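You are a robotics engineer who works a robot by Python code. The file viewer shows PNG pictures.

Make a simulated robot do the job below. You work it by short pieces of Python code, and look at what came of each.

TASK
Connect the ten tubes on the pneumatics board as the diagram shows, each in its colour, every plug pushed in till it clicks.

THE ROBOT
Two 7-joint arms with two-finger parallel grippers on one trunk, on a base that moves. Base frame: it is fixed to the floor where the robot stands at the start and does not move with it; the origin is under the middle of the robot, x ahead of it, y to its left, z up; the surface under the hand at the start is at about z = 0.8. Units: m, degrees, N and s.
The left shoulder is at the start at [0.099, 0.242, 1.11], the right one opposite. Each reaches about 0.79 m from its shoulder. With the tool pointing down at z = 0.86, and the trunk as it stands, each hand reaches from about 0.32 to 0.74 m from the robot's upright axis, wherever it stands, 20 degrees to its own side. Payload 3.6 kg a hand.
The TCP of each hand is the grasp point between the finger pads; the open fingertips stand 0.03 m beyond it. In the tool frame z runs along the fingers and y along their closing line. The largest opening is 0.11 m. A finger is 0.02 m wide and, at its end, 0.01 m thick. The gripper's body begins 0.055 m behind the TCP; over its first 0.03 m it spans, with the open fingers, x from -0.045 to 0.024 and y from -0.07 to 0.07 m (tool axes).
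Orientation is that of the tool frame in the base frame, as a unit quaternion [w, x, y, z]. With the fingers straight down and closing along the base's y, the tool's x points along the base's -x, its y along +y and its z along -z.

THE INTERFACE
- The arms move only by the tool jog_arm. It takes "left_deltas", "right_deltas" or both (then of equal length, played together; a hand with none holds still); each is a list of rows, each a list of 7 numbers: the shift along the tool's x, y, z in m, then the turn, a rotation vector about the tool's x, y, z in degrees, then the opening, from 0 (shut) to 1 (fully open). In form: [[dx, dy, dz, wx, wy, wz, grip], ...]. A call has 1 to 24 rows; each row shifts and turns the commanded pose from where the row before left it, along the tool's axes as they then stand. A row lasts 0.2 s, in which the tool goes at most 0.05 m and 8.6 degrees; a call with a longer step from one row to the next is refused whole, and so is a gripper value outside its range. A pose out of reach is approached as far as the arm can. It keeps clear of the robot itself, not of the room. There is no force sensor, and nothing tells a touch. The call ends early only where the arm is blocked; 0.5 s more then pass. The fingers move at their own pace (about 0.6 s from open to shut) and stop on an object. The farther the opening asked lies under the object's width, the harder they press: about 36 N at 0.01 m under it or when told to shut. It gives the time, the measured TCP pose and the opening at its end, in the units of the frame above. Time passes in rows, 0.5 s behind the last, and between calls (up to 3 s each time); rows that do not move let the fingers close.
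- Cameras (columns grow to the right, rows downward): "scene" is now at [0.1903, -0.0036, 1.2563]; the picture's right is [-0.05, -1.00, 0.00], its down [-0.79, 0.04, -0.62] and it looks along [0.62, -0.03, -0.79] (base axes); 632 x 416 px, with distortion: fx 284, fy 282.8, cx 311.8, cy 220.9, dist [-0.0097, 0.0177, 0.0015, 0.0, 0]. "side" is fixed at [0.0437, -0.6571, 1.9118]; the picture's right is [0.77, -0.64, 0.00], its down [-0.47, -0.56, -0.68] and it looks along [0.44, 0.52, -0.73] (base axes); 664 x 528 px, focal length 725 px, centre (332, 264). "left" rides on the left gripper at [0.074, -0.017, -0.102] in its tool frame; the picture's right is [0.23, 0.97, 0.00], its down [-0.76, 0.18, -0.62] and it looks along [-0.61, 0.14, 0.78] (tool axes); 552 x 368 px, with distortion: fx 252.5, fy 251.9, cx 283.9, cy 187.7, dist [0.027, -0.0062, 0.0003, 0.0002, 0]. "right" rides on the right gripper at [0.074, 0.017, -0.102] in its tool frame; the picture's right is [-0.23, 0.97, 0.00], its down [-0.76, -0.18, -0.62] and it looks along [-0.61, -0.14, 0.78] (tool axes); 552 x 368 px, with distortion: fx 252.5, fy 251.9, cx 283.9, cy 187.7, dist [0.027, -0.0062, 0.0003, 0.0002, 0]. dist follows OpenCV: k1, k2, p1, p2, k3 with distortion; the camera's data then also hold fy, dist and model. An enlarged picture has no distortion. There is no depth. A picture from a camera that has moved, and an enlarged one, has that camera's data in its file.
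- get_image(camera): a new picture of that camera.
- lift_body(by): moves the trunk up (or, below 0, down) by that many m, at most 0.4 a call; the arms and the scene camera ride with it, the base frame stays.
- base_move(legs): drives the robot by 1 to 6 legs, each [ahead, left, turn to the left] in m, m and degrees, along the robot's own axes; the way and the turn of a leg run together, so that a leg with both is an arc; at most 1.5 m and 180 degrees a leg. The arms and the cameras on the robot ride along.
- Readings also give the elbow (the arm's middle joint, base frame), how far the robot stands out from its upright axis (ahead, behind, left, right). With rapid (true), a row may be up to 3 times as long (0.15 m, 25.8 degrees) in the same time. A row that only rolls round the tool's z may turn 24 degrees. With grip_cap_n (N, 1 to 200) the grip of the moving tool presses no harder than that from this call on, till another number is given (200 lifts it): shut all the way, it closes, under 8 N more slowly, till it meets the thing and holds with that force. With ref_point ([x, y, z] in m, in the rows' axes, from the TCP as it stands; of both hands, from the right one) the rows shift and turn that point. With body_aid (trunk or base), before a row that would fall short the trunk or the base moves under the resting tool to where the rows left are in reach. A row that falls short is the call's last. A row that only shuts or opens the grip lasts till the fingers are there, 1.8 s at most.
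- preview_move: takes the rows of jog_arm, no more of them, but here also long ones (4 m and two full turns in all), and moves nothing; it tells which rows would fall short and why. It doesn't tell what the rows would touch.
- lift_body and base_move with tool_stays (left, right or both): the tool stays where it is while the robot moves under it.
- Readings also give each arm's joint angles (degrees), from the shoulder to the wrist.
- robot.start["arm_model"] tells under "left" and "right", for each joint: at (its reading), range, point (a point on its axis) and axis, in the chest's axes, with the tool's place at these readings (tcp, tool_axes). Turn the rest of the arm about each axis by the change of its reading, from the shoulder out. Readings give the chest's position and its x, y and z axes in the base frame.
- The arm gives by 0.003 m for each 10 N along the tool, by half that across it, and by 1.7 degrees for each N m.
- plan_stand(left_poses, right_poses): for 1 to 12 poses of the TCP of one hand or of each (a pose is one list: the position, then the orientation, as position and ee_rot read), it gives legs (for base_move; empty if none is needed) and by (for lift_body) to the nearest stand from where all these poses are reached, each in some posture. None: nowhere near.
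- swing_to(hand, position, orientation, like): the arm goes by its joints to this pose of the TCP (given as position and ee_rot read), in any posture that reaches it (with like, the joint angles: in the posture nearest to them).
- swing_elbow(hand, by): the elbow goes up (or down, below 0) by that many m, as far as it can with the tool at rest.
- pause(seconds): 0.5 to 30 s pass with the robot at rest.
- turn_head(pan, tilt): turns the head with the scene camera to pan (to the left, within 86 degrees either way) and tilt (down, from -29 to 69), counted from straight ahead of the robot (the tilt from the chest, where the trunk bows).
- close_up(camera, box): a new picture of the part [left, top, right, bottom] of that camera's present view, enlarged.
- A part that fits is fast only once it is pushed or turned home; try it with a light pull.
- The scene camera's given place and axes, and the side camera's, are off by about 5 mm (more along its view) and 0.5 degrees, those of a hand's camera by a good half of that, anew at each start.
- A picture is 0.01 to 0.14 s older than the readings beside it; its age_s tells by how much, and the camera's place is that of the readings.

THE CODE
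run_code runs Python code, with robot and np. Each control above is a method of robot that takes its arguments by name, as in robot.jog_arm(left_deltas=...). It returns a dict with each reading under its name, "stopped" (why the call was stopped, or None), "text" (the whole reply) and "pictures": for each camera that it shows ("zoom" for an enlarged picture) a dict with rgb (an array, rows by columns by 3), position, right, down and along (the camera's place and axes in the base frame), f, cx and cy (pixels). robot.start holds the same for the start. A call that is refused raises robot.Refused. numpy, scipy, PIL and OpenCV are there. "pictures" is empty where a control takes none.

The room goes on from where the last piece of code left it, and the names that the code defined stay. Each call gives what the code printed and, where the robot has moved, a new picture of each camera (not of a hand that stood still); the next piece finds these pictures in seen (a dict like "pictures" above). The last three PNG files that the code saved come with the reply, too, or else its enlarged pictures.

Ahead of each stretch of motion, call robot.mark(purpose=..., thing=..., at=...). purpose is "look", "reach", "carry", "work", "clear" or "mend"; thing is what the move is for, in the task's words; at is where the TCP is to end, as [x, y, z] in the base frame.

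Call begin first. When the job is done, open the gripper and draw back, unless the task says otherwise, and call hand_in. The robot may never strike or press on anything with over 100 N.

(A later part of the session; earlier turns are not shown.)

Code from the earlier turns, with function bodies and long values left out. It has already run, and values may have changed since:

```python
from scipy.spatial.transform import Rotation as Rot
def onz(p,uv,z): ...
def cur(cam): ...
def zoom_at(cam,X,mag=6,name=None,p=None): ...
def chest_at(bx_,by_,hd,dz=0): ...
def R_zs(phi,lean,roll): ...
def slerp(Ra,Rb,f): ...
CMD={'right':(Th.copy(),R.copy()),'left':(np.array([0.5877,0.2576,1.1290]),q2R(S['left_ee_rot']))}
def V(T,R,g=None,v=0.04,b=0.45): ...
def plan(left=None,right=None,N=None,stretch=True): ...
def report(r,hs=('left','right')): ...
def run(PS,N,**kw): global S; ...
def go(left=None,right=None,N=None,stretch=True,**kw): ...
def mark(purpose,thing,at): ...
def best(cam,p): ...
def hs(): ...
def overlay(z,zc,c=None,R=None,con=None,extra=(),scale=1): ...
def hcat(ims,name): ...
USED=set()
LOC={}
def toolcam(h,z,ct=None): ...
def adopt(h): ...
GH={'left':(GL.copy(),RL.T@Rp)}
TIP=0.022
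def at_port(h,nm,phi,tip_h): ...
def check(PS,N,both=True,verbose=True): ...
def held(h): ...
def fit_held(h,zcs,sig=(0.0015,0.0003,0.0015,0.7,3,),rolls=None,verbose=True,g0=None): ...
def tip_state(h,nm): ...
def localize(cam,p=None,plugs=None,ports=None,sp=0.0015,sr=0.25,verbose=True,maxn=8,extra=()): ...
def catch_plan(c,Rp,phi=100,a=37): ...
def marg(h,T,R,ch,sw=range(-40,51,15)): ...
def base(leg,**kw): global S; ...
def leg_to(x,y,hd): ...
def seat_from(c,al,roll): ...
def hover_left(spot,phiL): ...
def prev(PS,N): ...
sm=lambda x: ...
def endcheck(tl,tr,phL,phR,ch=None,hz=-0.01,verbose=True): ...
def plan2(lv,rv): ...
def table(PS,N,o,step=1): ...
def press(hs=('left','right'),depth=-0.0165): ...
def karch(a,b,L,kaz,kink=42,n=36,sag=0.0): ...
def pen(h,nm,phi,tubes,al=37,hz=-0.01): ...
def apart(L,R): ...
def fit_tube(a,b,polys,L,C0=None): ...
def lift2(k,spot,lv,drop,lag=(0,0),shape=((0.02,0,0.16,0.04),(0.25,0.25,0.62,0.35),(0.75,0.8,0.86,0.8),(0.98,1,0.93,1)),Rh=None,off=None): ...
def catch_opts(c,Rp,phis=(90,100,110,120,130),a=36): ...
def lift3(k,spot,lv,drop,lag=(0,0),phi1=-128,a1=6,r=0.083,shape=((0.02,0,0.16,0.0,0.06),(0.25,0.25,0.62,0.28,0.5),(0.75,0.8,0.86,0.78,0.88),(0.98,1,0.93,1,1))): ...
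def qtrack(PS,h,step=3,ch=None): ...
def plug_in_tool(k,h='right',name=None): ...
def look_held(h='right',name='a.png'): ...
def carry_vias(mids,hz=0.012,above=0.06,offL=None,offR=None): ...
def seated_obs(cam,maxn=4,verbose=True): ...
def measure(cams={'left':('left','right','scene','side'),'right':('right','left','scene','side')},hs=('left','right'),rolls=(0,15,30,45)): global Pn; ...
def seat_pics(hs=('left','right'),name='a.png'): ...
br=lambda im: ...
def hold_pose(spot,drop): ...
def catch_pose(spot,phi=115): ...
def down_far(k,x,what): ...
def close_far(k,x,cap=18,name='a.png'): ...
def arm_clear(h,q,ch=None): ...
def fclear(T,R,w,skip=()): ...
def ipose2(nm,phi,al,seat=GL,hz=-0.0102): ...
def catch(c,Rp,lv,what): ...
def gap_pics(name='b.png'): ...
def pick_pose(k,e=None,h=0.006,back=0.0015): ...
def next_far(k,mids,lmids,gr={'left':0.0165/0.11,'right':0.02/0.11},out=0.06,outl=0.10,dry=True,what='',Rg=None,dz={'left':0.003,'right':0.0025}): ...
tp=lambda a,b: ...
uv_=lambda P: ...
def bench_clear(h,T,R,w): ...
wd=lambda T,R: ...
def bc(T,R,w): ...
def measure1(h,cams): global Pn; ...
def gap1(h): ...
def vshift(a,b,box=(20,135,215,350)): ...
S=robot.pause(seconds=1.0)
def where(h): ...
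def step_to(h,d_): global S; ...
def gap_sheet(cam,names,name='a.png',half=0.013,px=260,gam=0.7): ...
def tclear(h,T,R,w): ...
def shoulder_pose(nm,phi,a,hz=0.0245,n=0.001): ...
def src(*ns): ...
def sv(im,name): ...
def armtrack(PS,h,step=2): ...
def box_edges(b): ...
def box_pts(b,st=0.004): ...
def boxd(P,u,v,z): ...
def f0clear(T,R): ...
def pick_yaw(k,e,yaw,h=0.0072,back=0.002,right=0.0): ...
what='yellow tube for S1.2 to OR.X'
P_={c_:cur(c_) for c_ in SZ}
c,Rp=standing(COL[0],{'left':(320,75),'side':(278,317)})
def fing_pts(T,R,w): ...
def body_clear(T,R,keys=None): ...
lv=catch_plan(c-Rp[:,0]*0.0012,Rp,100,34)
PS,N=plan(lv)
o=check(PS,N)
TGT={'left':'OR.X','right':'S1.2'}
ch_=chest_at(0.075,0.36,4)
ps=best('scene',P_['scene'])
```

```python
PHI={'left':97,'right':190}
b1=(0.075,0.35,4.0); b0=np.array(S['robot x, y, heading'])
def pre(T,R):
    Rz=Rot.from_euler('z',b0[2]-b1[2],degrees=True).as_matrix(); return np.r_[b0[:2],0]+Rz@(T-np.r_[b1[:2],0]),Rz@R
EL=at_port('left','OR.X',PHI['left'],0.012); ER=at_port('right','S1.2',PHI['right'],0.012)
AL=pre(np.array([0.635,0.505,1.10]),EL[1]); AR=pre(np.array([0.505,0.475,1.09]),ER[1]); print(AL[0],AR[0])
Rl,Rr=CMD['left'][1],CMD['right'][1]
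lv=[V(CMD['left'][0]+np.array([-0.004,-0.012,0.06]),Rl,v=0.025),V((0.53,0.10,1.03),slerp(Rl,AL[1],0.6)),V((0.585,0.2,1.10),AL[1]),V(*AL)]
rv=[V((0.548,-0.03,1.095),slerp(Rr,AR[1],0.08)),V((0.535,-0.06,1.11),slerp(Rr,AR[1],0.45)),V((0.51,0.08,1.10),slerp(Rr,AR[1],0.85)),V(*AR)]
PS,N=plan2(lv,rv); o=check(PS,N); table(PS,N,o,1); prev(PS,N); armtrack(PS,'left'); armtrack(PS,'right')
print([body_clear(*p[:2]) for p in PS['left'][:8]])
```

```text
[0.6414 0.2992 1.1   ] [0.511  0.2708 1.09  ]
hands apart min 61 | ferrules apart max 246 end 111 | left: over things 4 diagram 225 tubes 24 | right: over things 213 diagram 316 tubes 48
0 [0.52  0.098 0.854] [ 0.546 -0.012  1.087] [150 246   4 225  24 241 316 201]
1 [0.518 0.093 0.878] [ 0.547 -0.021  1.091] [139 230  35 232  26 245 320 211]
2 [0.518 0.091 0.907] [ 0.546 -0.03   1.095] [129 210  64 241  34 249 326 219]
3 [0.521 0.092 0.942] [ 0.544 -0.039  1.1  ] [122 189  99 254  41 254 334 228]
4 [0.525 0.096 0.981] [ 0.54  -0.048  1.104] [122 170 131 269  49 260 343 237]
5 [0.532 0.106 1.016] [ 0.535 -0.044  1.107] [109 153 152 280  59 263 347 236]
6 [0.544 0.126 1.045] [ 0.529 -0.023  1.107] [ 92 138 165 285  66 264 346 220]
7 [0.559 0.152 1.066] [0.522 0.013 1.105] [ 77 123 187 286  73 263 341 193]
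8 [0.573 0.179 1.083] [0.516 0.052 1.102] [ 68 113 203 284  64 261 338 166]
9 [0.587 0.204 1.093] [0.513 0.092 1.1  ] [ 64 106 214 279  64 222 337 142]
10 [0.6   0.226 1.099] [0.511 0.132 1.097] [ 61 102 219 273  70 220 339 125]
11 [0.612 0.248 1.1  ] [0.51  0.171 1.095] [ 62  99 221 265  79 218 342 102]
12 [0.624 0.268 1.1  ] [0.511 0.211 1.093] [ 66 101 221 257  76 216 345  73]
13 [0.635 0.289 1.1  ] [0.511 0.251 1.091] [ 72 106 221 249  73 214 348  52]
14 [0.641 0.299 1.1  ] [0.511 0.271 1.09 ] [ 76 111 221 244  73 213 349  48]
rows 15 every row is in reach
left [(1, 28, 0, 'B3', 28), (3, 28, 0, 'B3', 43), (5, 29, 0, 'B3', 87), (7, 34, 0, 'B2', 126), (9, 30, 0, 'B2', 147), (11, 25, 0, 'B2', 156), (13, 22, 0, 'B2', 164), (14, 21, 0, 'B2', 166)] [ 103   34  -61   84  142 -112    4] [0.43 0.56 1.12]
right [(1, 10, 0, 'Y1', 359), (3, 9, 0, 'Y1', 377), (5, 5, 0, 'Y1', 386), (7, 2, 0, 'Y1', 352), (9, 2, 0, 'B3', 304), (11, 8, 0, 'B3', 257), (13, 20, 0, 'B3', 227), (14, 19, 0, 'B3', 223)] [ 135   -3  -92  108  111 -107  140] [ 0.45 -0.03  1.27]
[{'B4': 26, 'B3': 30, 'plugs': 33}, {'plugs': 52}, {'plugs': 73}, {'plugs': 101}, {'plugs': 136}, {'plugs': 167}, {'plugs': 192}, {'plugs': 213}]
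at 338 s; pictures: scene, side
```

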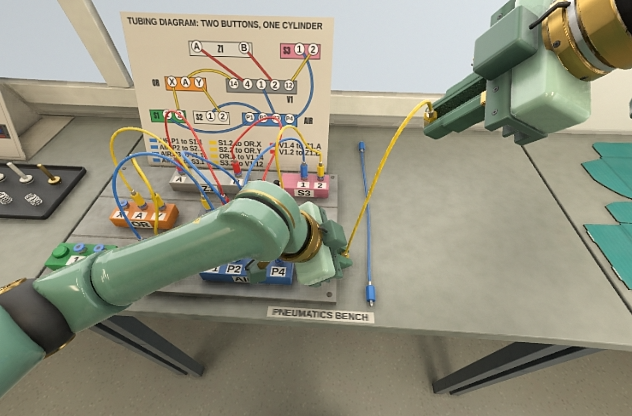

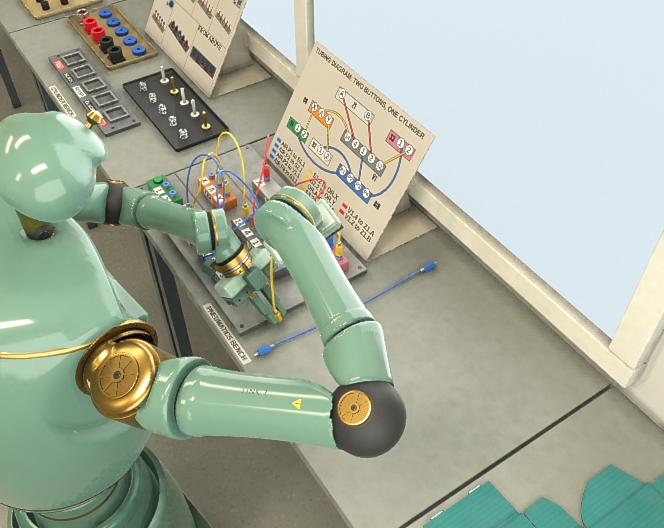

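```python
lv=[V(CMD['left'][0]+np.array([-0.002,-0.012,0.06]),Rl,v=0.025),V((0.55,0.115,1.035),slerp(Rl,AL[1],0.6)),V((0.625,0.235,1.10),AL[1]),V(*AL)]
rv=[V((0.562,-0.025,1.097),slerp(Rr,AR[1],0.08)),V((0.578,-0.04,1.115),slerp(Rr,AR[1],0.42)),V((0.553,0.10,1.105),slerp(Rr,AR[1],0.82)),V(*AR)]
PS,N=plan2(lv,rv); o=check(PS,N); table(PS,N,o,2); prev(PS,N); armtrack(PS,'left'); armtrack(PS,'right')
print(leg_to(*b1))
```

```text
hands apart min 64 | ferrules apart max 247 end 111 | left: over things 4 diagram 224 tubes 23 | right: over things 213 diagram 301 tubes 48
0 [0.52  0.098 0.854] [ 0.548 -0.011  1.088] [150 247   4 224  23 241 314 200]
2 [0.522 0.093 0.907] [ 0.561 -0.024  1.097] [127 212  64 238  30 251 312 208]
4 [0.537 0.104 0.979] [ 0.571 -0.034  1.107] [119 173 115 258  36 263 313 213]
6 [0.565 0.139 1.043] [ 0.572 -0.01   1.112] [ 95 142 163 267  53 269 307 193]
8 [0.602 0.198 1.08 ] [0.56  0.059 1.108] [ 77 122 200 259  46 267 301 142]
10 [0.626 0.246 1.098] [0.544 0.136 1.102] [ 67 109 218 251  77 224 313 104]
12 [0.636 0.278 1.1  ] [0.525 0.213 1.095] [ 66 101 221 247  78 218 333  71]
14 [0.641 0.299 1.1  ] [0.511 0.271 1.09 ] [ 76 111 221 244  73 213 349  48]
rows 15 every row is in reach
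left [(1, 29, 0, 'B3', 27), (3, 29, 0, 'B3', 39), (5, 30, 0, 'B3', 84), (7, 37, 0, 'B2', 120), (9, 28, 0, 'B2', 143), (11, 24, 0, 'B2', 155), (13, 22, 0, 'B2', 164), (14, 21, 0, 'B2', 166)] [ 103   34  -60   84  142 -112    4] [0.43 0.56 1.12]
right [(1, 10, 0, 'Y1', 354), (3, 12, 0, 'Y1', 362), (5, 13, 0, 'Y1', 361), (7, 11, 0, 'Y1', 328), (9, 11, 0, 'B3', 290), (11, 15, 0, 'B3', 246), (13, 23, 0, 'B3', 224), (14, 19, 0, 'B3', 223)] [ 135   -3  -92  108  111 -107  140] [ 0.45 -0.03  1.27]
[np.float64(0.0082), np.float64(0.1988), 0.7]
at 338 s; pictures: scene, side
```

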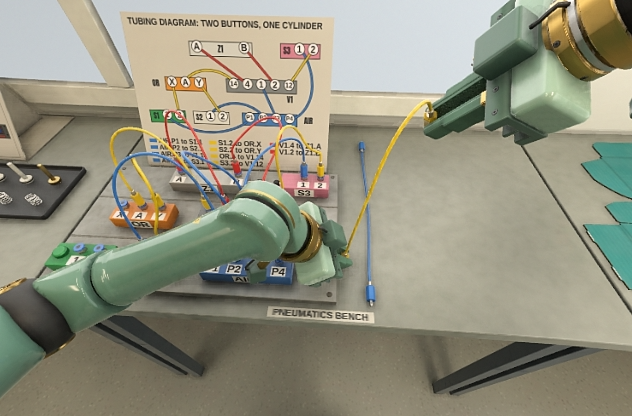

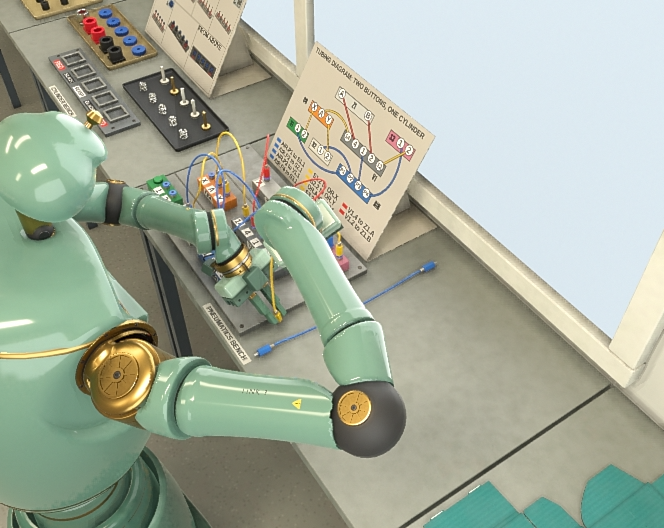

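```python
mark('carry',what,ER[0]); run(PS,N)
```

```text
rows 15 t 341.9
left: at [0.6417, 0.2969, 1.0994] off [ 0.3 -2.3 -0.6] mm 0.40 deg w 0.0118 q [  98   31  -52   83  141 -120    9] elbow [0.4431, 0.553, 1.1011]
right: at [0.509, 0.2699, 1.0894] off [-2.  -0.9 -0.6] mm 0.35 deg w 0.014 q [ 148   -4 -101  109  111  -90  136] elbow [0.4113, -0.0247, 1.3213]
at 342 s; pictures: scene, right, left, side
```

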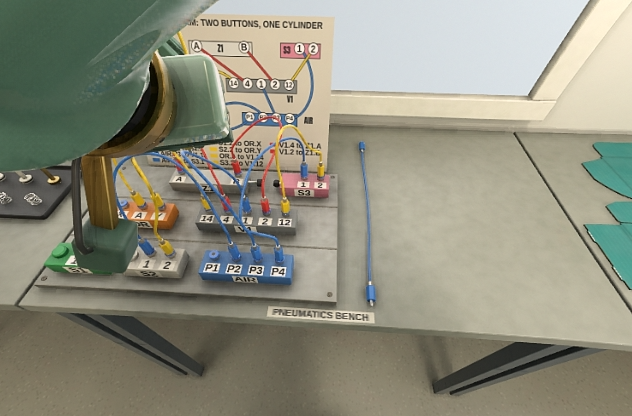

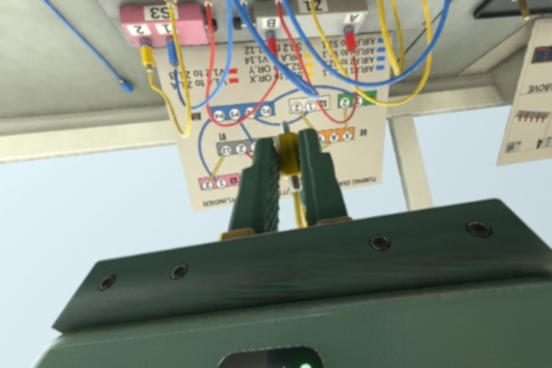

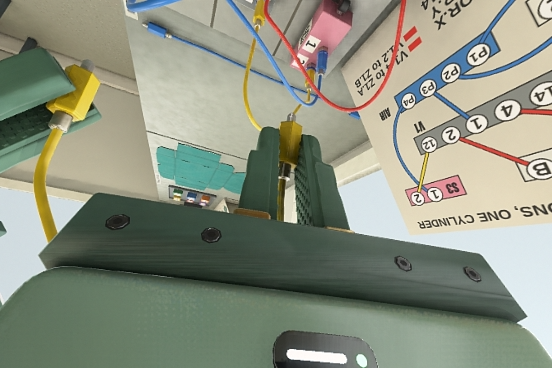

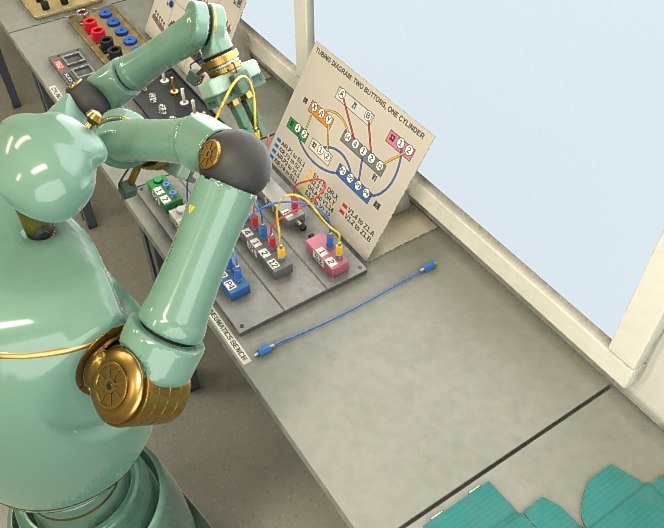

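```python
base(leg_to(*b1))
print(CMD['left'][0],CMD['right'][0]); print(S['text'])
localize('scene',maxn=1); localize('left',maxn=2,sp=0.003,extra=seated_obs('left')); localize('right',maxn=2,sp=0.003,extra=seated_obs('right'))
```

```text
base None [0.0795 0.1511 3.3   ] -> [0.0784 0.3486 3.1   ] t 344.0
left: at [0.638, 0.5021, 1.0986] off [-2.8  7.3 -1.4] mm 0.64 deg w 0.0118 q [  98   31  -52   83  141 -120    9] elbow [0.4367, 0.7529, 1.0995]
right: at [0.506, 0.474, 1.0896] off [-4.3  7.2 -0.4] mm 0.80 deg w 0.014 q [ 148   -4 -101  109  111  -90  136] elbow [0.4082, 0.179, 1.3197]
[0.6408 0.4948 1.1   ] [0.5103 0.4668 1.09  ]
time_s: 344.0
left_position: [0.638, 0.5021, 1.0986]
left_ee_rot: [0.213, 0.637, 0.715, -0.193]
left_width: 0.0118
left_joint angles: [98.1, 30.6, -52.1, 83.1, 141.2, -119.6, 9.3]
left_elbow: [0.4367, 0.7529, 1.0995]
right_position: [0.506, 0.474, 1.0896]
right_ee_rot: [0.382, -0.08, 0.92, 0.031]
right_width: 0.014
right_joint angles: [147.9, -4.1, -100.7, 108.9, 111.3, -90.4, 135.7]
right_elbow: [0.4082, 0.179, 1.3197]
trunk travel left (down, up): [-0.224, 0.539]
robot x, y, heading: [0.0784, 0.3486, 3.1]
stands out: [0.625, 0.328, 0.461, 0.298]
chest position: [0.1585, 0.3576, 1.11]
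chest axes: [[0.9727, 0.0571, -0.2249], [-0.0587, 0.9983, -0.0006], [0.2245, 0.0138, 0.9744]]
head pan, tilt: [-5.0, 52.0]
scene 5 seen [-0.3  0.3 -0.1] [-0.03 -0.05  0.01]
   Z1.A [ 2.7 -8.6] 0.96
   V1.14 [-1.3 -7.1] 0.65
   Z1.B [ 2.1 -7.3] 0.96
   V1.2 [ 2.6 -2.8] 0.52
   V1.12 [-0.2 -5. ] 0.91
left seen ['Z1.A*', 'Z1.B*', 'V1.12*'] dropped [] rms 0.42 
   true-cmd mm [-1.3  8.6 -1.7] deg [-0.1   0.5   0.55]
   Z1.A [ 7.6 -4.2] 0.88
   Z1.B [ 6.7 -3. ] 0.58
right seen ['Z1.A*'] dropped [] rms 0.11 
   true-cmd mm [-0.9  6.8 -2.8] deg [0.11 0.11 0.14]
at 344 s; pictures: scene, right, left, side, 2991_zoom.png, 2992_zoom.png, 2994_zoom.png
```

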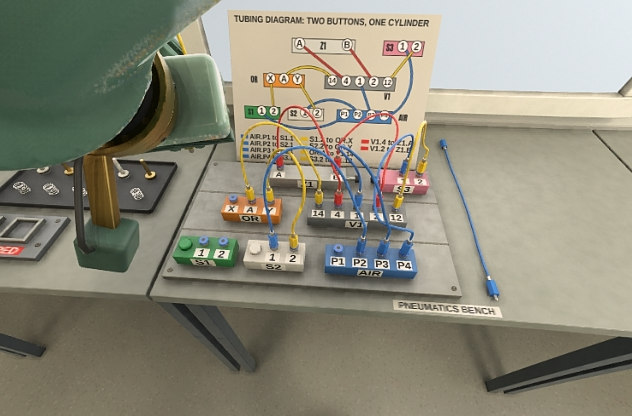

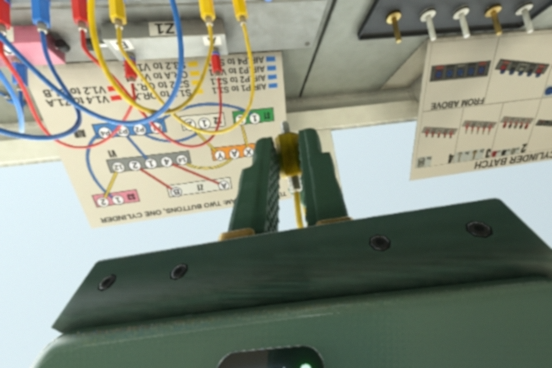

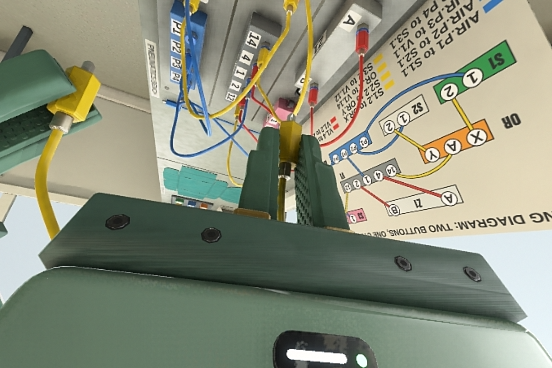

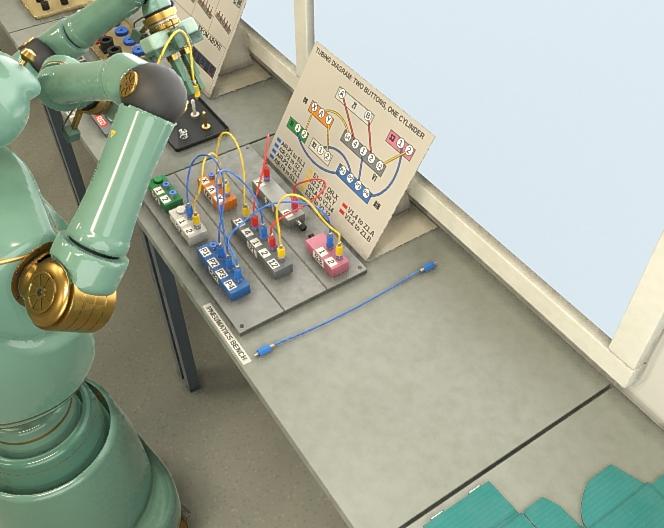

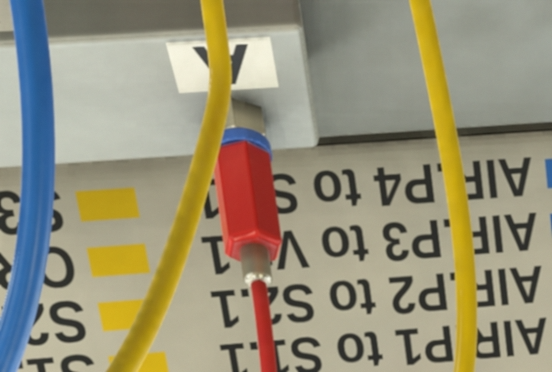

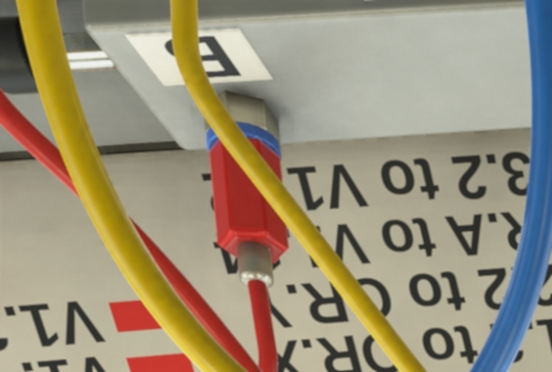

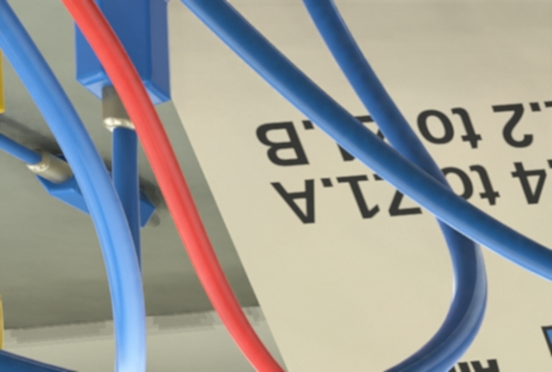

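```python
Rz=Rot.from_euler('z',0.55,degrees=True).as_matrix()
CMD['left']=(CMD['left'][0]+np.array([-2.2,9,-1])/1000,Rz@CMD['left'][1]); CMD['right']=(CMD['right'][0]+np.array([-1.8,7.7,-1])/1000,Rz@CMD['right'][1])
for h in CMD: LOC[h]['d']=np.zeros(6)
report(S)
Rl=CMD['left']; 
z=zoom_at('left',GH['left'][0],4,p=toolcam('left',cur('left')))
GH['left']=fit_held('left',[dict(best('left',z),own=True)],sig=(0.0015,0.0003,0.0007,0.7,1),rolls=[0,15,30,45]); hcat([overlay(z,toolcam('left',z),*GH['left'])],'a.png')
EL=at_port('left','OR.X',PHI['left'],0.012); ER=at_port('right','S1.2',PHI['right'],0.012)
lv=[V(EL[0]+np.array([-0.002,0.014,0.09]),EL[1]),V(EL[0]+np.array([0,0.004,0.02]),EL[1],v=0.025),V(*EL,v=0.012)]
rv=[V(ER[0]+np.array([-0.012,0.0,0.09]),ER[1]),V(ER[0]+np.array([-0.003,0,0.02]),ER[1],v=0.025),V(*ER,v=0.012)]
PS,N=plan2(lv,rv); o=check(PS,N); table(PS,N,o,1); prev(PS,N); armtrack(PS,'left'); armtrack(PS,'right')
```

```text
left: at [0.638, 0.5021, 1.0986] off [-0.6 -1.7 -0.4] mm 0.34 deg w 0.0118 q [  98   31  -52   83  141 -120    9] elbow [0.4367, 0.7529, 1.0995]
right: at [0.506, 0.474, 1.0896] off [-2.5 -0.5  0.6] mm 0.35 deg w 0.014 q [ 148   -4 -101  109  111  -90  136] elbow [0.4082, 0.179, 1.3197]
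left seat [ 1.71  0.11 27.92] alpha 33.1 yaw -0.2 roll 34 shift s,y,n [ 1.24  0.11 -0.15] scores [42, 58, 58, 60] [99] view offs [ 0. -0.]
hands apart min 64 | ferrules apart max 111 end 100 | left: over things 29 diagram 166 tubes 23 | right: over things 24 diagram 270 tubes 36
0 [0.639 0.507 1.081] [0.509 0.478 1.072] [ 76 111 202 256  81 195 360  88]
1 [0.641 0.512 1.046] [0.511 0.484 1.037] [ 76 111 166 237  59 160 342  74]
2 [0.642 0.516 1.012] [0.513 0.489 1.004] [ 75 110 133 220  46 127 325  65]
3 [0.644 0.517 0.984] [0.515 0.491 0.976] [ 74 109 105 205  38  99 309  60]
4 [0.644 0.515 0.961] [0.518 0.492 0.952] [ 72 107  81 193  31  76 296  58]
5 [0.645 0.512 0.94 ] [0.52  0.492 0.932] [ 69 105  61 182  26  56 285  51]
6 [0.645 0.509 0.925] [0.522 0.492 0.917] [ 67 103  45 174  24  40 277  43]
7 [0.645 0.507 0.914] [0.524 0.492 0.905] [ 65 101  34 168  23  29 272  38]
8 [0.645 0.506 0.908] [0.525 0.492 0.9  ] [ 64 100  29 166  23  24 270  36]
rows 9 every row is in reach
left [(1, 24, 0, 'Y2', 234), (3, 30, 0, 'Y2', 192), (5, 37, 0, 'Y2', 161), (7, 42, 0, 'Y2', 142), (8, 44, 0, 'Y2', 139)] [ 77  35 -58  88 119 -96 -12] [0.4  0.77 1.  ]
right [(1, 17, 0, 'B3', 184), (3, 15, 0, 'B3', 125), (5, 15, 0, 'B3', 74), (7, 15, 0, 'B3', 45), (8, 16, 0, 'B3', 35)] [  92   -6  -95  105   78 -125  145] [0.49 0.2  1.04]
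at 344 s; pictures: scene, side, a.png
```

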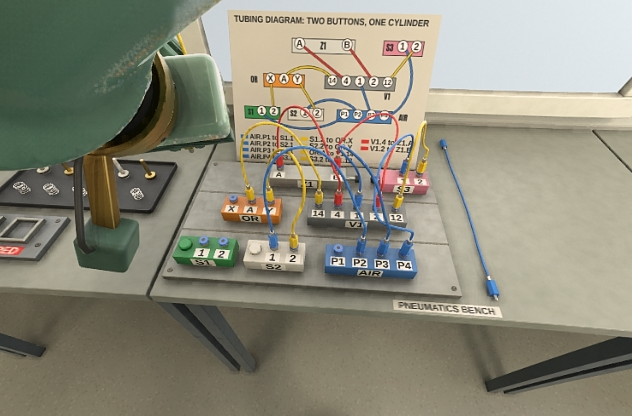

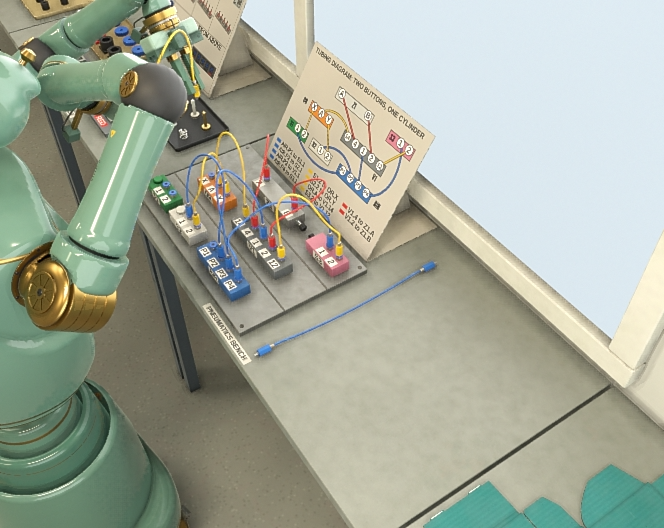

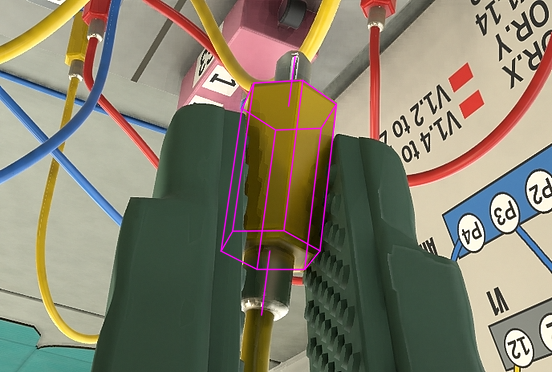

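```python
run(PS,N)
GH0=dict(GH)
measure(cams={'left':('left','right','scene'),'right':('right','left','scene')},rolls=(0,15,30,45))
print(arm_clear('right',np.radians(S['right_joint angles'])))
```

```text
rows 9 t 346.4
left: at [0.6432, 0.5041, 0.9092] off [-2.  -1.9  0.9] mm 0.47 deg w 0.0118 q [  71   31  -47   88  117 -106   -8] elbow [0.3992, 0.7542, 0.9798]
right: at [0.5235, 0.4889, 0.9022] off [-1.3 -2.8  2. ] mm 0.43 deg w 0.014 q [ 120  -13 -115  106   84  -94  151] elbow [0.4738, 0.2322, 1.1805]
   Z1.A [-2.6 -0.2] 0.94
   S2.2 [-2.6  3.6] 0.64
   V1.14 [-1.   0.5] 0.63
left seen ['OR.X', 'S1.2', 'Z1.A*'] dropped [] rms 0.29 
   true-cmd mm [-1.7 -1.2  0.1] deg [-0.04  0.3  -0.08]
   S2.2 [-3.9  0.6] 0.83
   OR.Y [-3.4  0.3] 0.89
   V1.14 [-3.   1.1] 0.82
   V1.4 [-3.   2.1] 0.55
   Z1.A [-3.2  1.6] 0.91
right seen ['S1.2', 'S1.1', 'S2.2*', 'OR.Y*', 'V1.14*', 'Z1.A*'] dropped [] rms 0.75 
   true-cmd mm [-2.9 -2.4 -0. ] deg [-0.32 -0.26  0.05]
left seat [ 1.76  0.11 27.92] alpha 29.9 yaw -0.3 roll 33 shift s,y,n [ 0.03  0.11 -0.04] scores [50, 62, 62, 62] [79, 27, 2] view offs [ 0.    0.   -0.03 -0.18  0.01 -0.11]
    left OR.X tip - port mm [-1.8 -2.5 12.2] axis [-0.    -0.057 -0.998]
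right seat [-4.18  0.03 27.23] alpha 44.8 yaw 0.1 roll 58 shift s,y,n [0.11 0.03 0.08] scores [186, 188, 165, 188] [141, 164, 0] view offs [-0.    0.    0.22  0.03 -0.01  0.  ]
    right S1.2 tip - port mm [-2.6 -2.6 12. ] axis [ 0.007 -0.004 -1.   ]
{'Y1': 185, 'B4': 198, 'R1': 255, 'R2': 242, 'Y2': 215, 'B3': 111, 'Y3': 126, 'B2': 128}
at 346 s; pictures: scene, right, left, side, a.png, b.png
```

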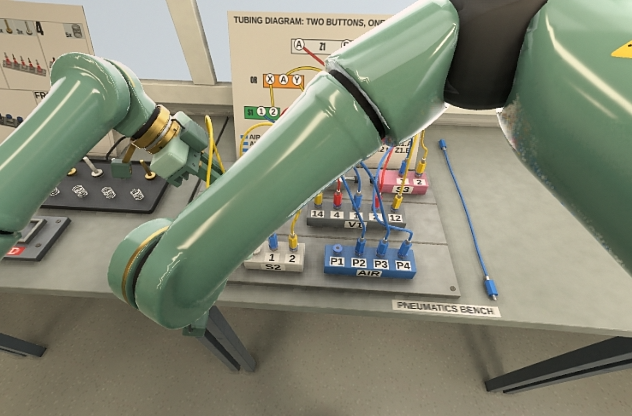

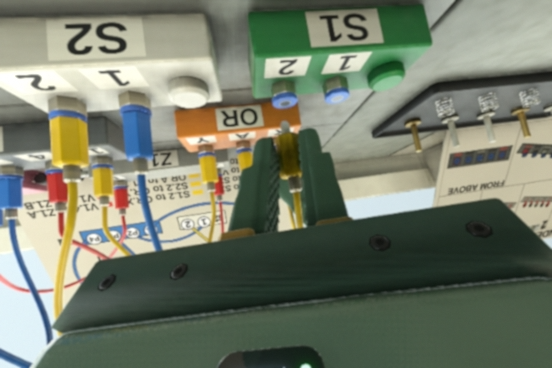

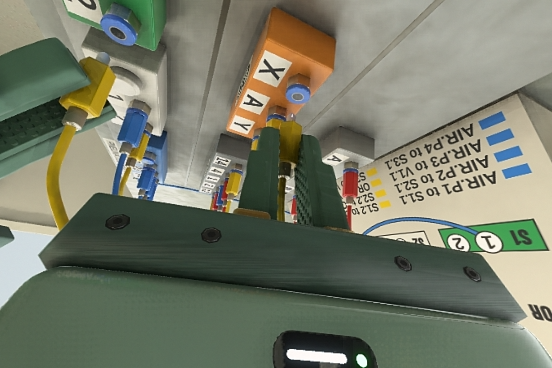

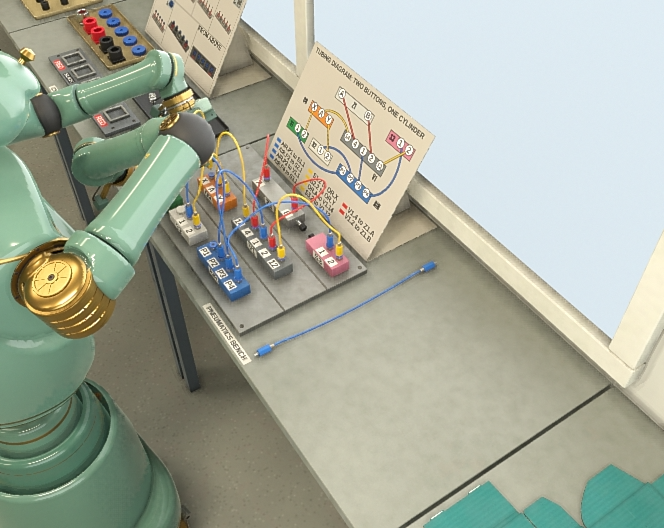

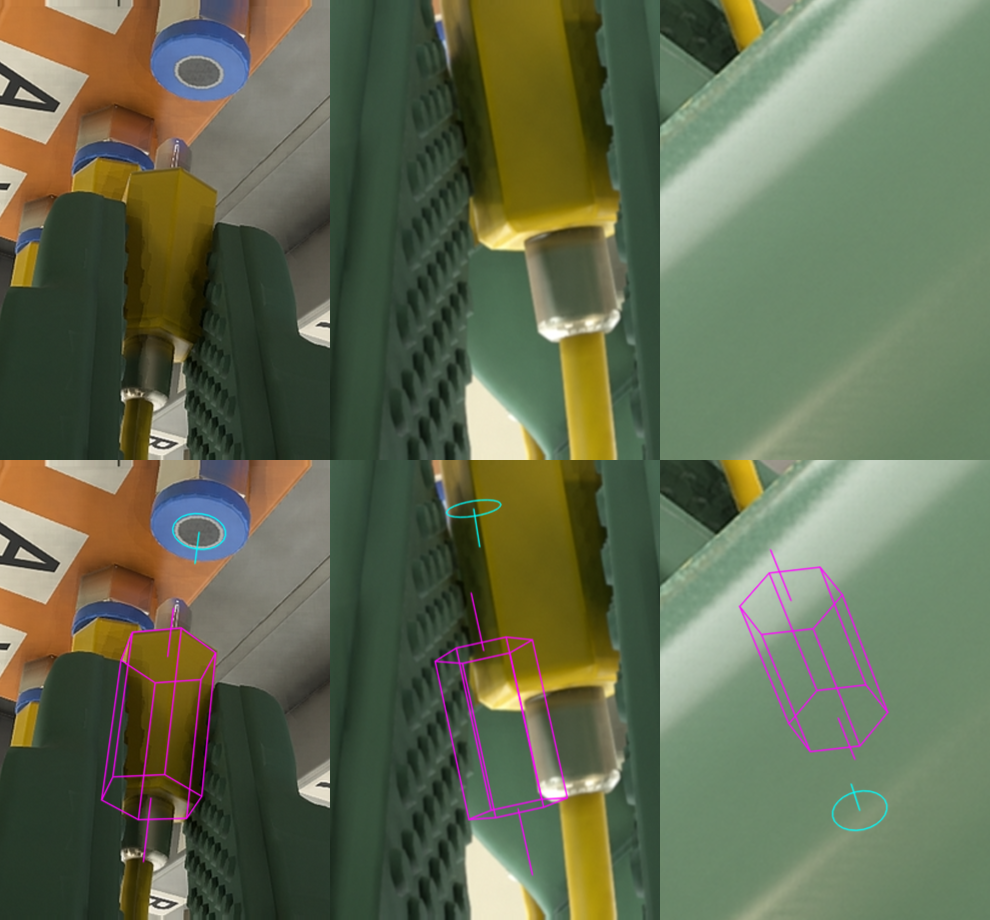

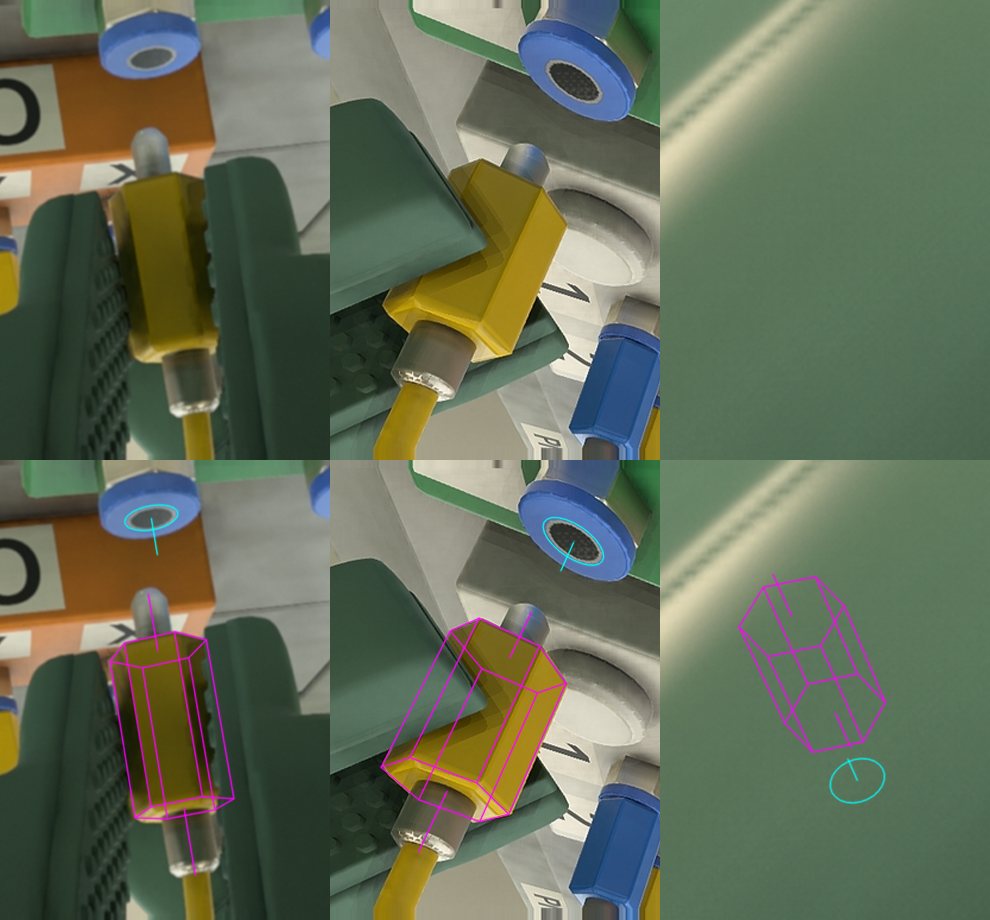

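```python
z=zoom_at('left',GH['left'][0],5,p=toolcam('left',cur('left')))
for g0 in(seat_from([0.00165,0,0.0274],33.5,32),):
    for sg in((0.0015,0.0003,0.0007,0.7,1),(0.0015,0.0002,0.002,0.7,3)):
        g=fit_held('left',[dict(best('left',z),own=True)],sig=sg,rolls=[30],g0=g0); print('   tip in tool',np.round((g[0]+g[1][:,0]*TIP)*1000,2))
        if sg[4]==1: gk=g
hcat([br(overlay(z,toolcam('left',z),*gk)),br(z['rgb'])],'a.png')
z=zoom_at('right',held('left')[0]+held('left')[1][:,0]*0.015,6); sv(br(z['rgb']),'b.png')
```

```text
left seat [ 1.84  0.07 27.69] alpha 33.1 yaw -0.3 roll 34 shift s,y,n [0.35 0.07 0.01] scores [53] [94] view offs [0. 0.]
   tip in tool [13.86 -0.03 46.12]
left seat [ 2.    0.03 27.31] alpha 32.2 yaw -0.1 roll 33 shift s,y,n [ 0.12  0.03 -0.34] scores [52] [93] view offs [0. 0.]
   tip in tool [13.74 -0.01 45.92]
at 346 s; pictures: a.png, b.png
```

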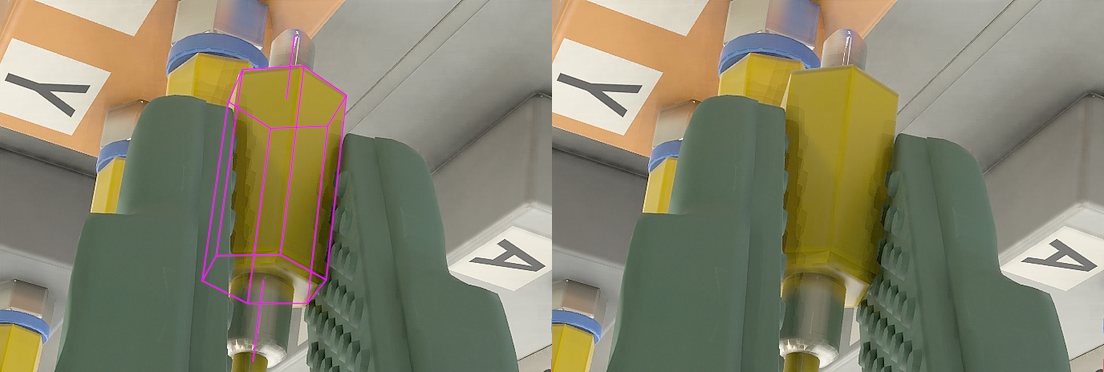

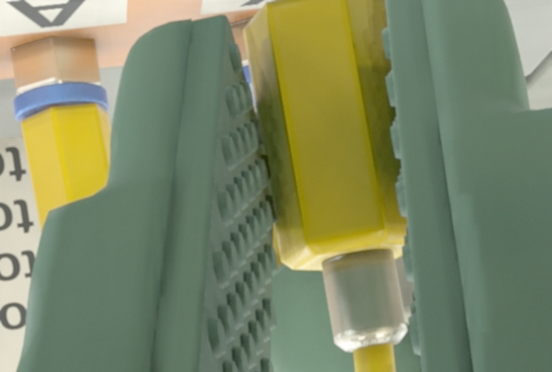

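```python
GH['left']=gk; print(tip_state('left','OR.X'),tip_state('right','S1.2'))
def enter(hs=('left','right')):
    vs={}
    for h in hs:
        T1,R1=at_port(h,TGT[h],PHI[h],0.003); T0,_=at_port(h,TGT[h],PHI[h],-0.0025); T2,_=at_port(h,TGT[h],PHI[h],-0.01)
        vs[h]=[V(T1,R1,v=0.006,b=0.15),V(T0,R1,v=0.004)]; USED.add(TGT[h])
    mark('work','press the plugs home in '+' and '.join(TGT[h] for h in hs),T2); go(**vs)
def home(hs=('left','right'),depth=-0.0175):
    go(**{h:[V(*at_port(h,TGT[h],PHI[h],depth),v=0.004)] for h in hs},grip_cap_n=200)
enter(); 
for h in('left','right'): where(h)
gap_pics('b.png')
```

```text
[-2.0264 -1.038  12.2736] [-2.6477 -2.553  11.9554]
rows 4 t 347.9
left: at [0.6453, 0.5057, 0.8956] off [ 0.1 -0.1  2. ] mm 0.38 deg w 0.0118 q [  70   31  -47   88  115 -104  -10] elbow [0.3982, 0.7532, 0.9704]
right: at [0.5255, 0.4898, 0.8869] off [ 0.7 -1.8  1.1] mm 0.49 deg w 0.014 q [ 115  -12 -114  105   81  -96  151] elbow [0.4784, 0.2247, 1.1608]
t 347.9 left tip [ 0.   0.  -2.5] cmd tip z -2.5 give 0.0 axis [ 0. -0. -1.]
t 347.9 right tip [-0.7 -0.1 -2.3] cmd tip z -2.5 give 0.2 axis [ 0.     0.005 -1.   ]
at 348 s; pictures: scene, right, left, side, b.png
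```

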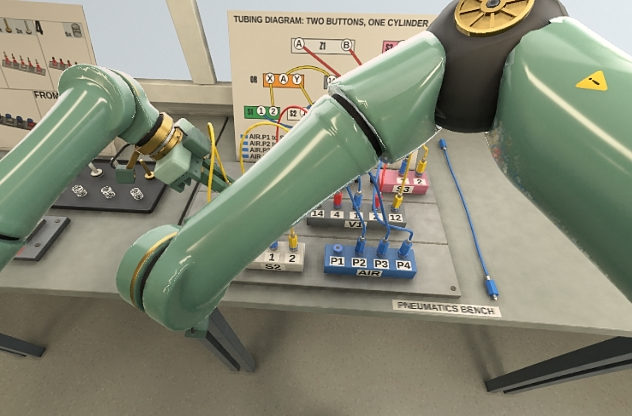

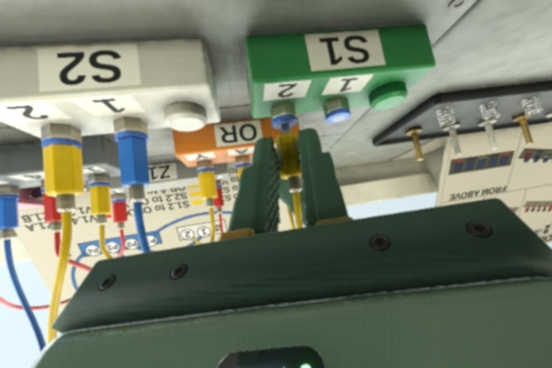

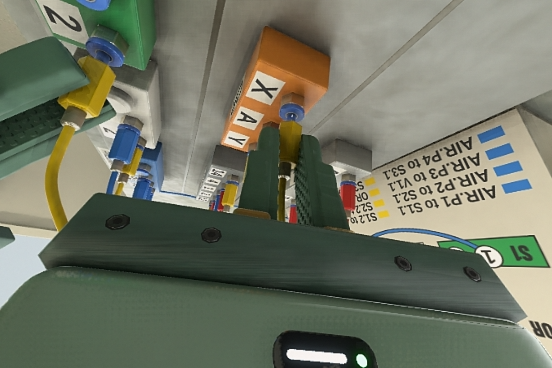

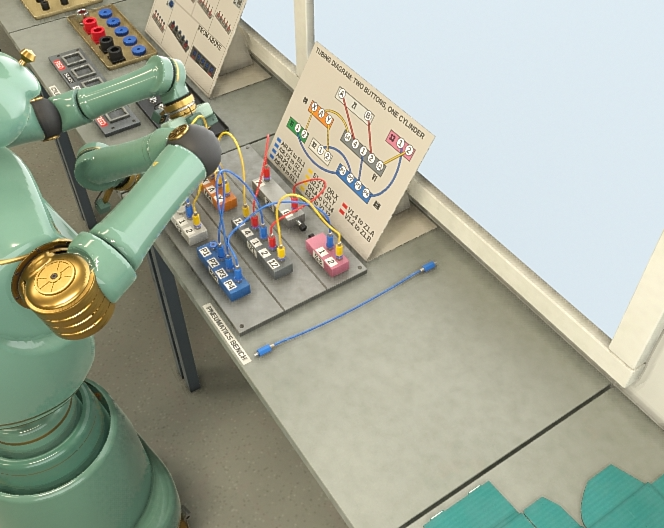

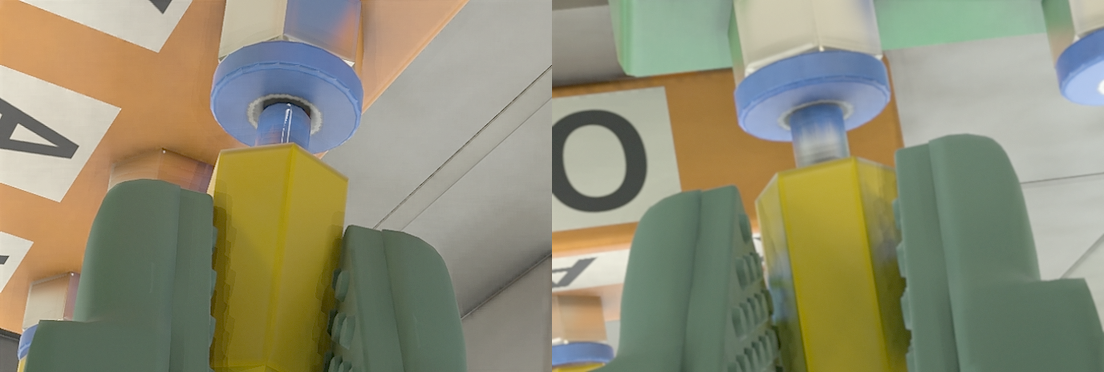

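```python
home()
for h in('left','right'): where(h)
ga={h:gap1(h) for h in CMD}; sv(np.hstack([br(ga[h]) for h in('left','right')]),'b.png')
```

```text
rows 5 t 349.3
left: at [0.6455, 0.5049, 0.8871] off [ 0.3 -0.9  8.5] mm 0.45 deg w 0.0118 q [  68   31  -47   88  114 -103  -12] elbow [0.3959, 0.7526, 0.9649]
right: at [0.5247, 0.4911, 0.879] off [-0.1 -0.5  8.2] mm 1.53 deg w 0.0136 q [ 111  -12 -113  104   79 -101  152] elbow [0.485, 0.2198, 1.1355]
t 349.3 left tip [  0.    0.  -17.5] cmd tip z -17.5 give 0.0 axis [ 0. -0. -1.]
t 349.3 right tip [ -0.8   0.  -10. ] cmd tip z -17.5 give 7.5 axis [ 0.001  0.011 -1.   ]
at 349 s; pictures: scene, right, left, side, b.png
```

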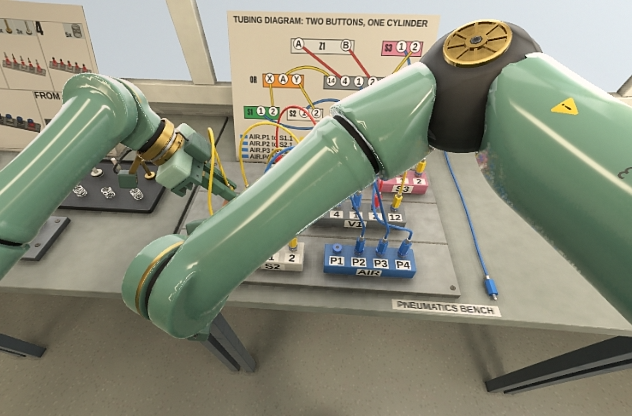

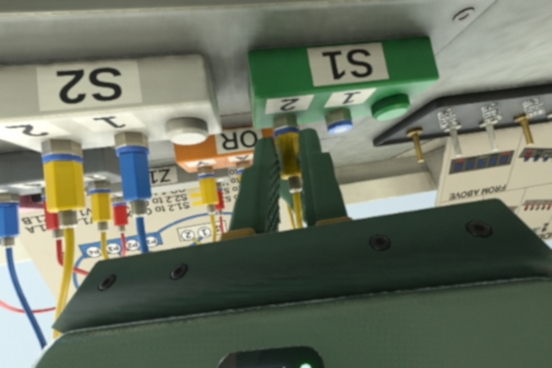

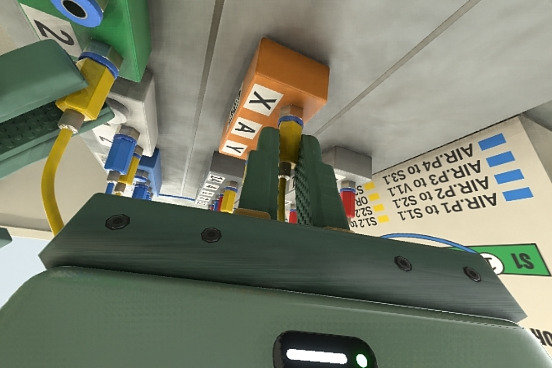

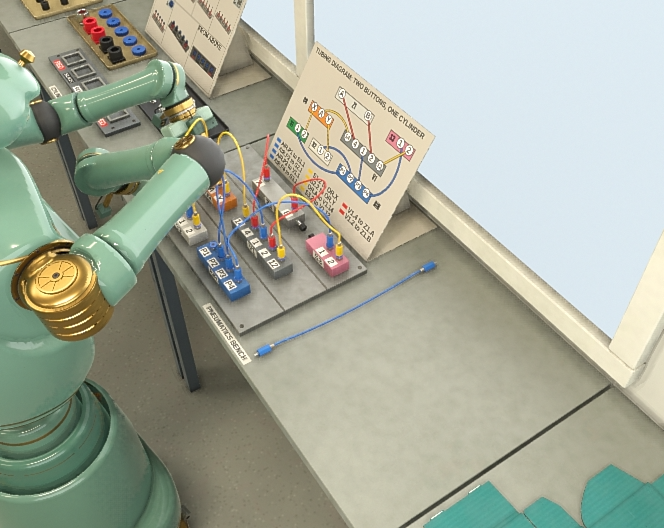

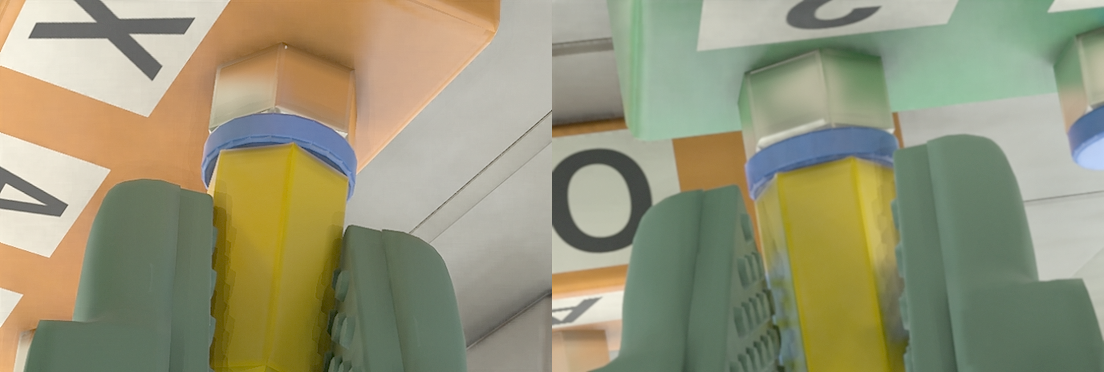

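```python
GHs=dict(GH); GH['right']=seat_from([-0.0042,0,0.0274],42,0); GH['left']=seat_from([0,0,0.0252],36,30)
k1=(1,'F'); Rg=pick_yaw(k1,42,0,h=0.006,back=0.002)
Rh42=R_zs(200,30,-60)@Rot.from_euler('y',-8,degrees=True).as_matrix()
for b_ in((0.079,0.151,3.3),(0.075,0.19,3.3),(0.07,0.21,3.3),(0.07,0.23,0),(0.06,0.2,3.3)):
    c2=chest_at(*b_)
    print(b_,'pick',marg('right',*Rg,c2),'P1',[(pr,marg('right',*at_port('right','P1',pr,-0.01),c2)) for pr in(180,190,200)],'S1.1',[(pl,marg('left',*at_port('left','S1.1',pl,-0.01),c2)) for pl in(100,110,120,130)])
    for sp in((0.51,0.02),(0.52,-0.01)):
        Th=np.r_[np.array(sp)+[0.055,-0.072],1.115]-Rh42@GH['right'][0]
        print('      spot',sp,'catch',[(ph,marg('left',*catch_pose(sp,ph),c2)) for ph in(100,110,120)],'hold',marg('right',Th,Rh42,c2),[tclear('left',*catch_pose(sp,ph),0.028) for ph in(100,110,120)])
USED.discard('P1')
for pr in(180,185,190,195,200):
    T,R=at_port('right','P1',pr,-0.0115); print('R',pr,fclear(T,R,0.0137),fclear(T,R,0.0185),body_clear(T,R))
for pl in(100,110,120,130):
    T,R=at_port('left','S1.1',pl,-0.0115); print('L',pl,fclear(T,R,0.0137),fclear(T,R,0.019),body_clear(T,R))
GH.update(GHs)
z=zoom_at('scene',np.array([0.6,0.5,0.96]),4); sv(br(z['rgb']),'a.png')
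z=zoom_at('side',np.array([0.6,0.5,0.96]),5); sv(br(z['rgb']),'b.png')
```

```text
(0.079, 0.151, 3.3) pick 45 P1 [(180, 10), (190, 14), (200, 19)] S1.1 [(100, 30), (110, 37), (120, 38), (130, 33)]
      spot (0.51, 0.02) catch [(100, 32), (110, 31), (120, 30)] hold 18 [{}, {}, {}]
      spot (0.52, -0.01) catch [(100, 26), (110, 26), (120, 24)] hold 21 [{}, {}, {}]
(0.075, 0.19, 3.3) pick 49 P1 [(180, 12), (190, 21), (200, 26)] S1.1 [(100, 33), (110, 39), (120, 34), (130, 28)]
      spot (0.51, 0.02) catch [(100, 25), (110, 24), (120, 22)] hold 20 [{}, {}, {}]
      spot (0.52, -0.01) catch [(100, 19), (110, 19), (120, 17)] hold 24 [{}, {}, {}]
(0.07, 0.21, 3.3) pick 51 P1 [(180, 12), (190, 25), (200, 25)] S1.1 [(100, 35), (110, 38), (120, 32), (130, 27)]
      spot (0.51, 0.02) catch [(100, 21), (110, 20), (120, 19)] hold 22 [{}, {}, {}]
      spot (0.52, -0.01) catch [(100, 15), (110, 15), (120, 13)] hold 26 [{}, {}, {}]
(0.07, 0.23, 0) pick 47 P1 [(180, 16), (190, 25), (200, 24)] S1.1 [(100, 36), (110, 33), (120, 28), (130, 23)]
      spot (0.51, 0.02) catch [(100, 22), (110, 21), (120, 19)] hold 26 [{}, {}, {}]
      spot (0.52, -0.01) catch [(100, 16), (110, 15), (120, 14)] hold 30 [{}, {}, {}]
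(0.06, 0.2, 3.3) pick 48 P1 [(180, 17), (190, 24), (200, 28)] S1.1 [(100, 35), (110, 41), (120, 36), (130, 30)]
      spot (0.51, 0.02) catch [(100, 23), (110, 22), (120, 21)] hold 24 [{}, {}, {}]
      spot (0.52, -0.01) catch [(100, 17), (110, 16), (120, 15)] hold 28 [{}, {}, {}]
R 180 [np.float64(7.7), np.float64(10.3), np.float64(13.2)] [np.float64(5.6), np.float64(8.0), np.float64(11.1)] {'B3': 37, 'plugs': 56}
R 185 [np.float64(6.5), np.float64(9.4), np.float64(11.7)] [np.float64(4.2), np.float64(7.0), np.float64(9.5)] {'B4': 39, 'B3': 32, 'B2': 38, 'plugs': 52}
R 190 [np.float64(5.4), np.float64(8.2), np.float64(10.2)] [np.float64(3.0), np.float64(5.9), np.float64(7.9)] {'B4': 34, 'B3': 27, 'B2': 36, 'plugs': 48}
R 195 [np.float64(4.3), np.float64(6.9), np.float64(8.8)] [np.float64(2.0), np.float64(4.6), np.float64(6.5)] {'B4': 29, 'B3': 21, 'B2': 35, 'plugs': 44}
R 200 [np.float64(2.8), np.float64(5.5), np.float64(7.2)] [np.float64(0.6), np.float64(3.2), np.float64(4.8)] {'B4': 24, 'B3': 16, 'B2': 33, 'plugs': 39}
L 100 [np.float64(14.0), np.float64(20.7), np.float64(28.2)] [np.float64(13.9), np.float64(20.6), np.float64(28.1)] {'plugs': 78}
L 110 [np.float64(11.8), np.float64(18.9), np.float64(26.4)] [np.float64(11.8), np.float64(18.9), np.float64(26.4)] {'plugs': 76}
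L 120 [np.float64(9.0), np.float64(16.6), np.float64(24.1)] [np.float64(8.7), np.float64(16.4), np.float64(23.9)] {'plugs': 74}
L 130 [np.float64(7.0), np.float64(14.8), np.float64(22.0)] [np.float64(5.8), np.float64(13.9), np.float64(21.3)] {'plugs': 72}
at 349 s; pictures: a.png, b.png
```

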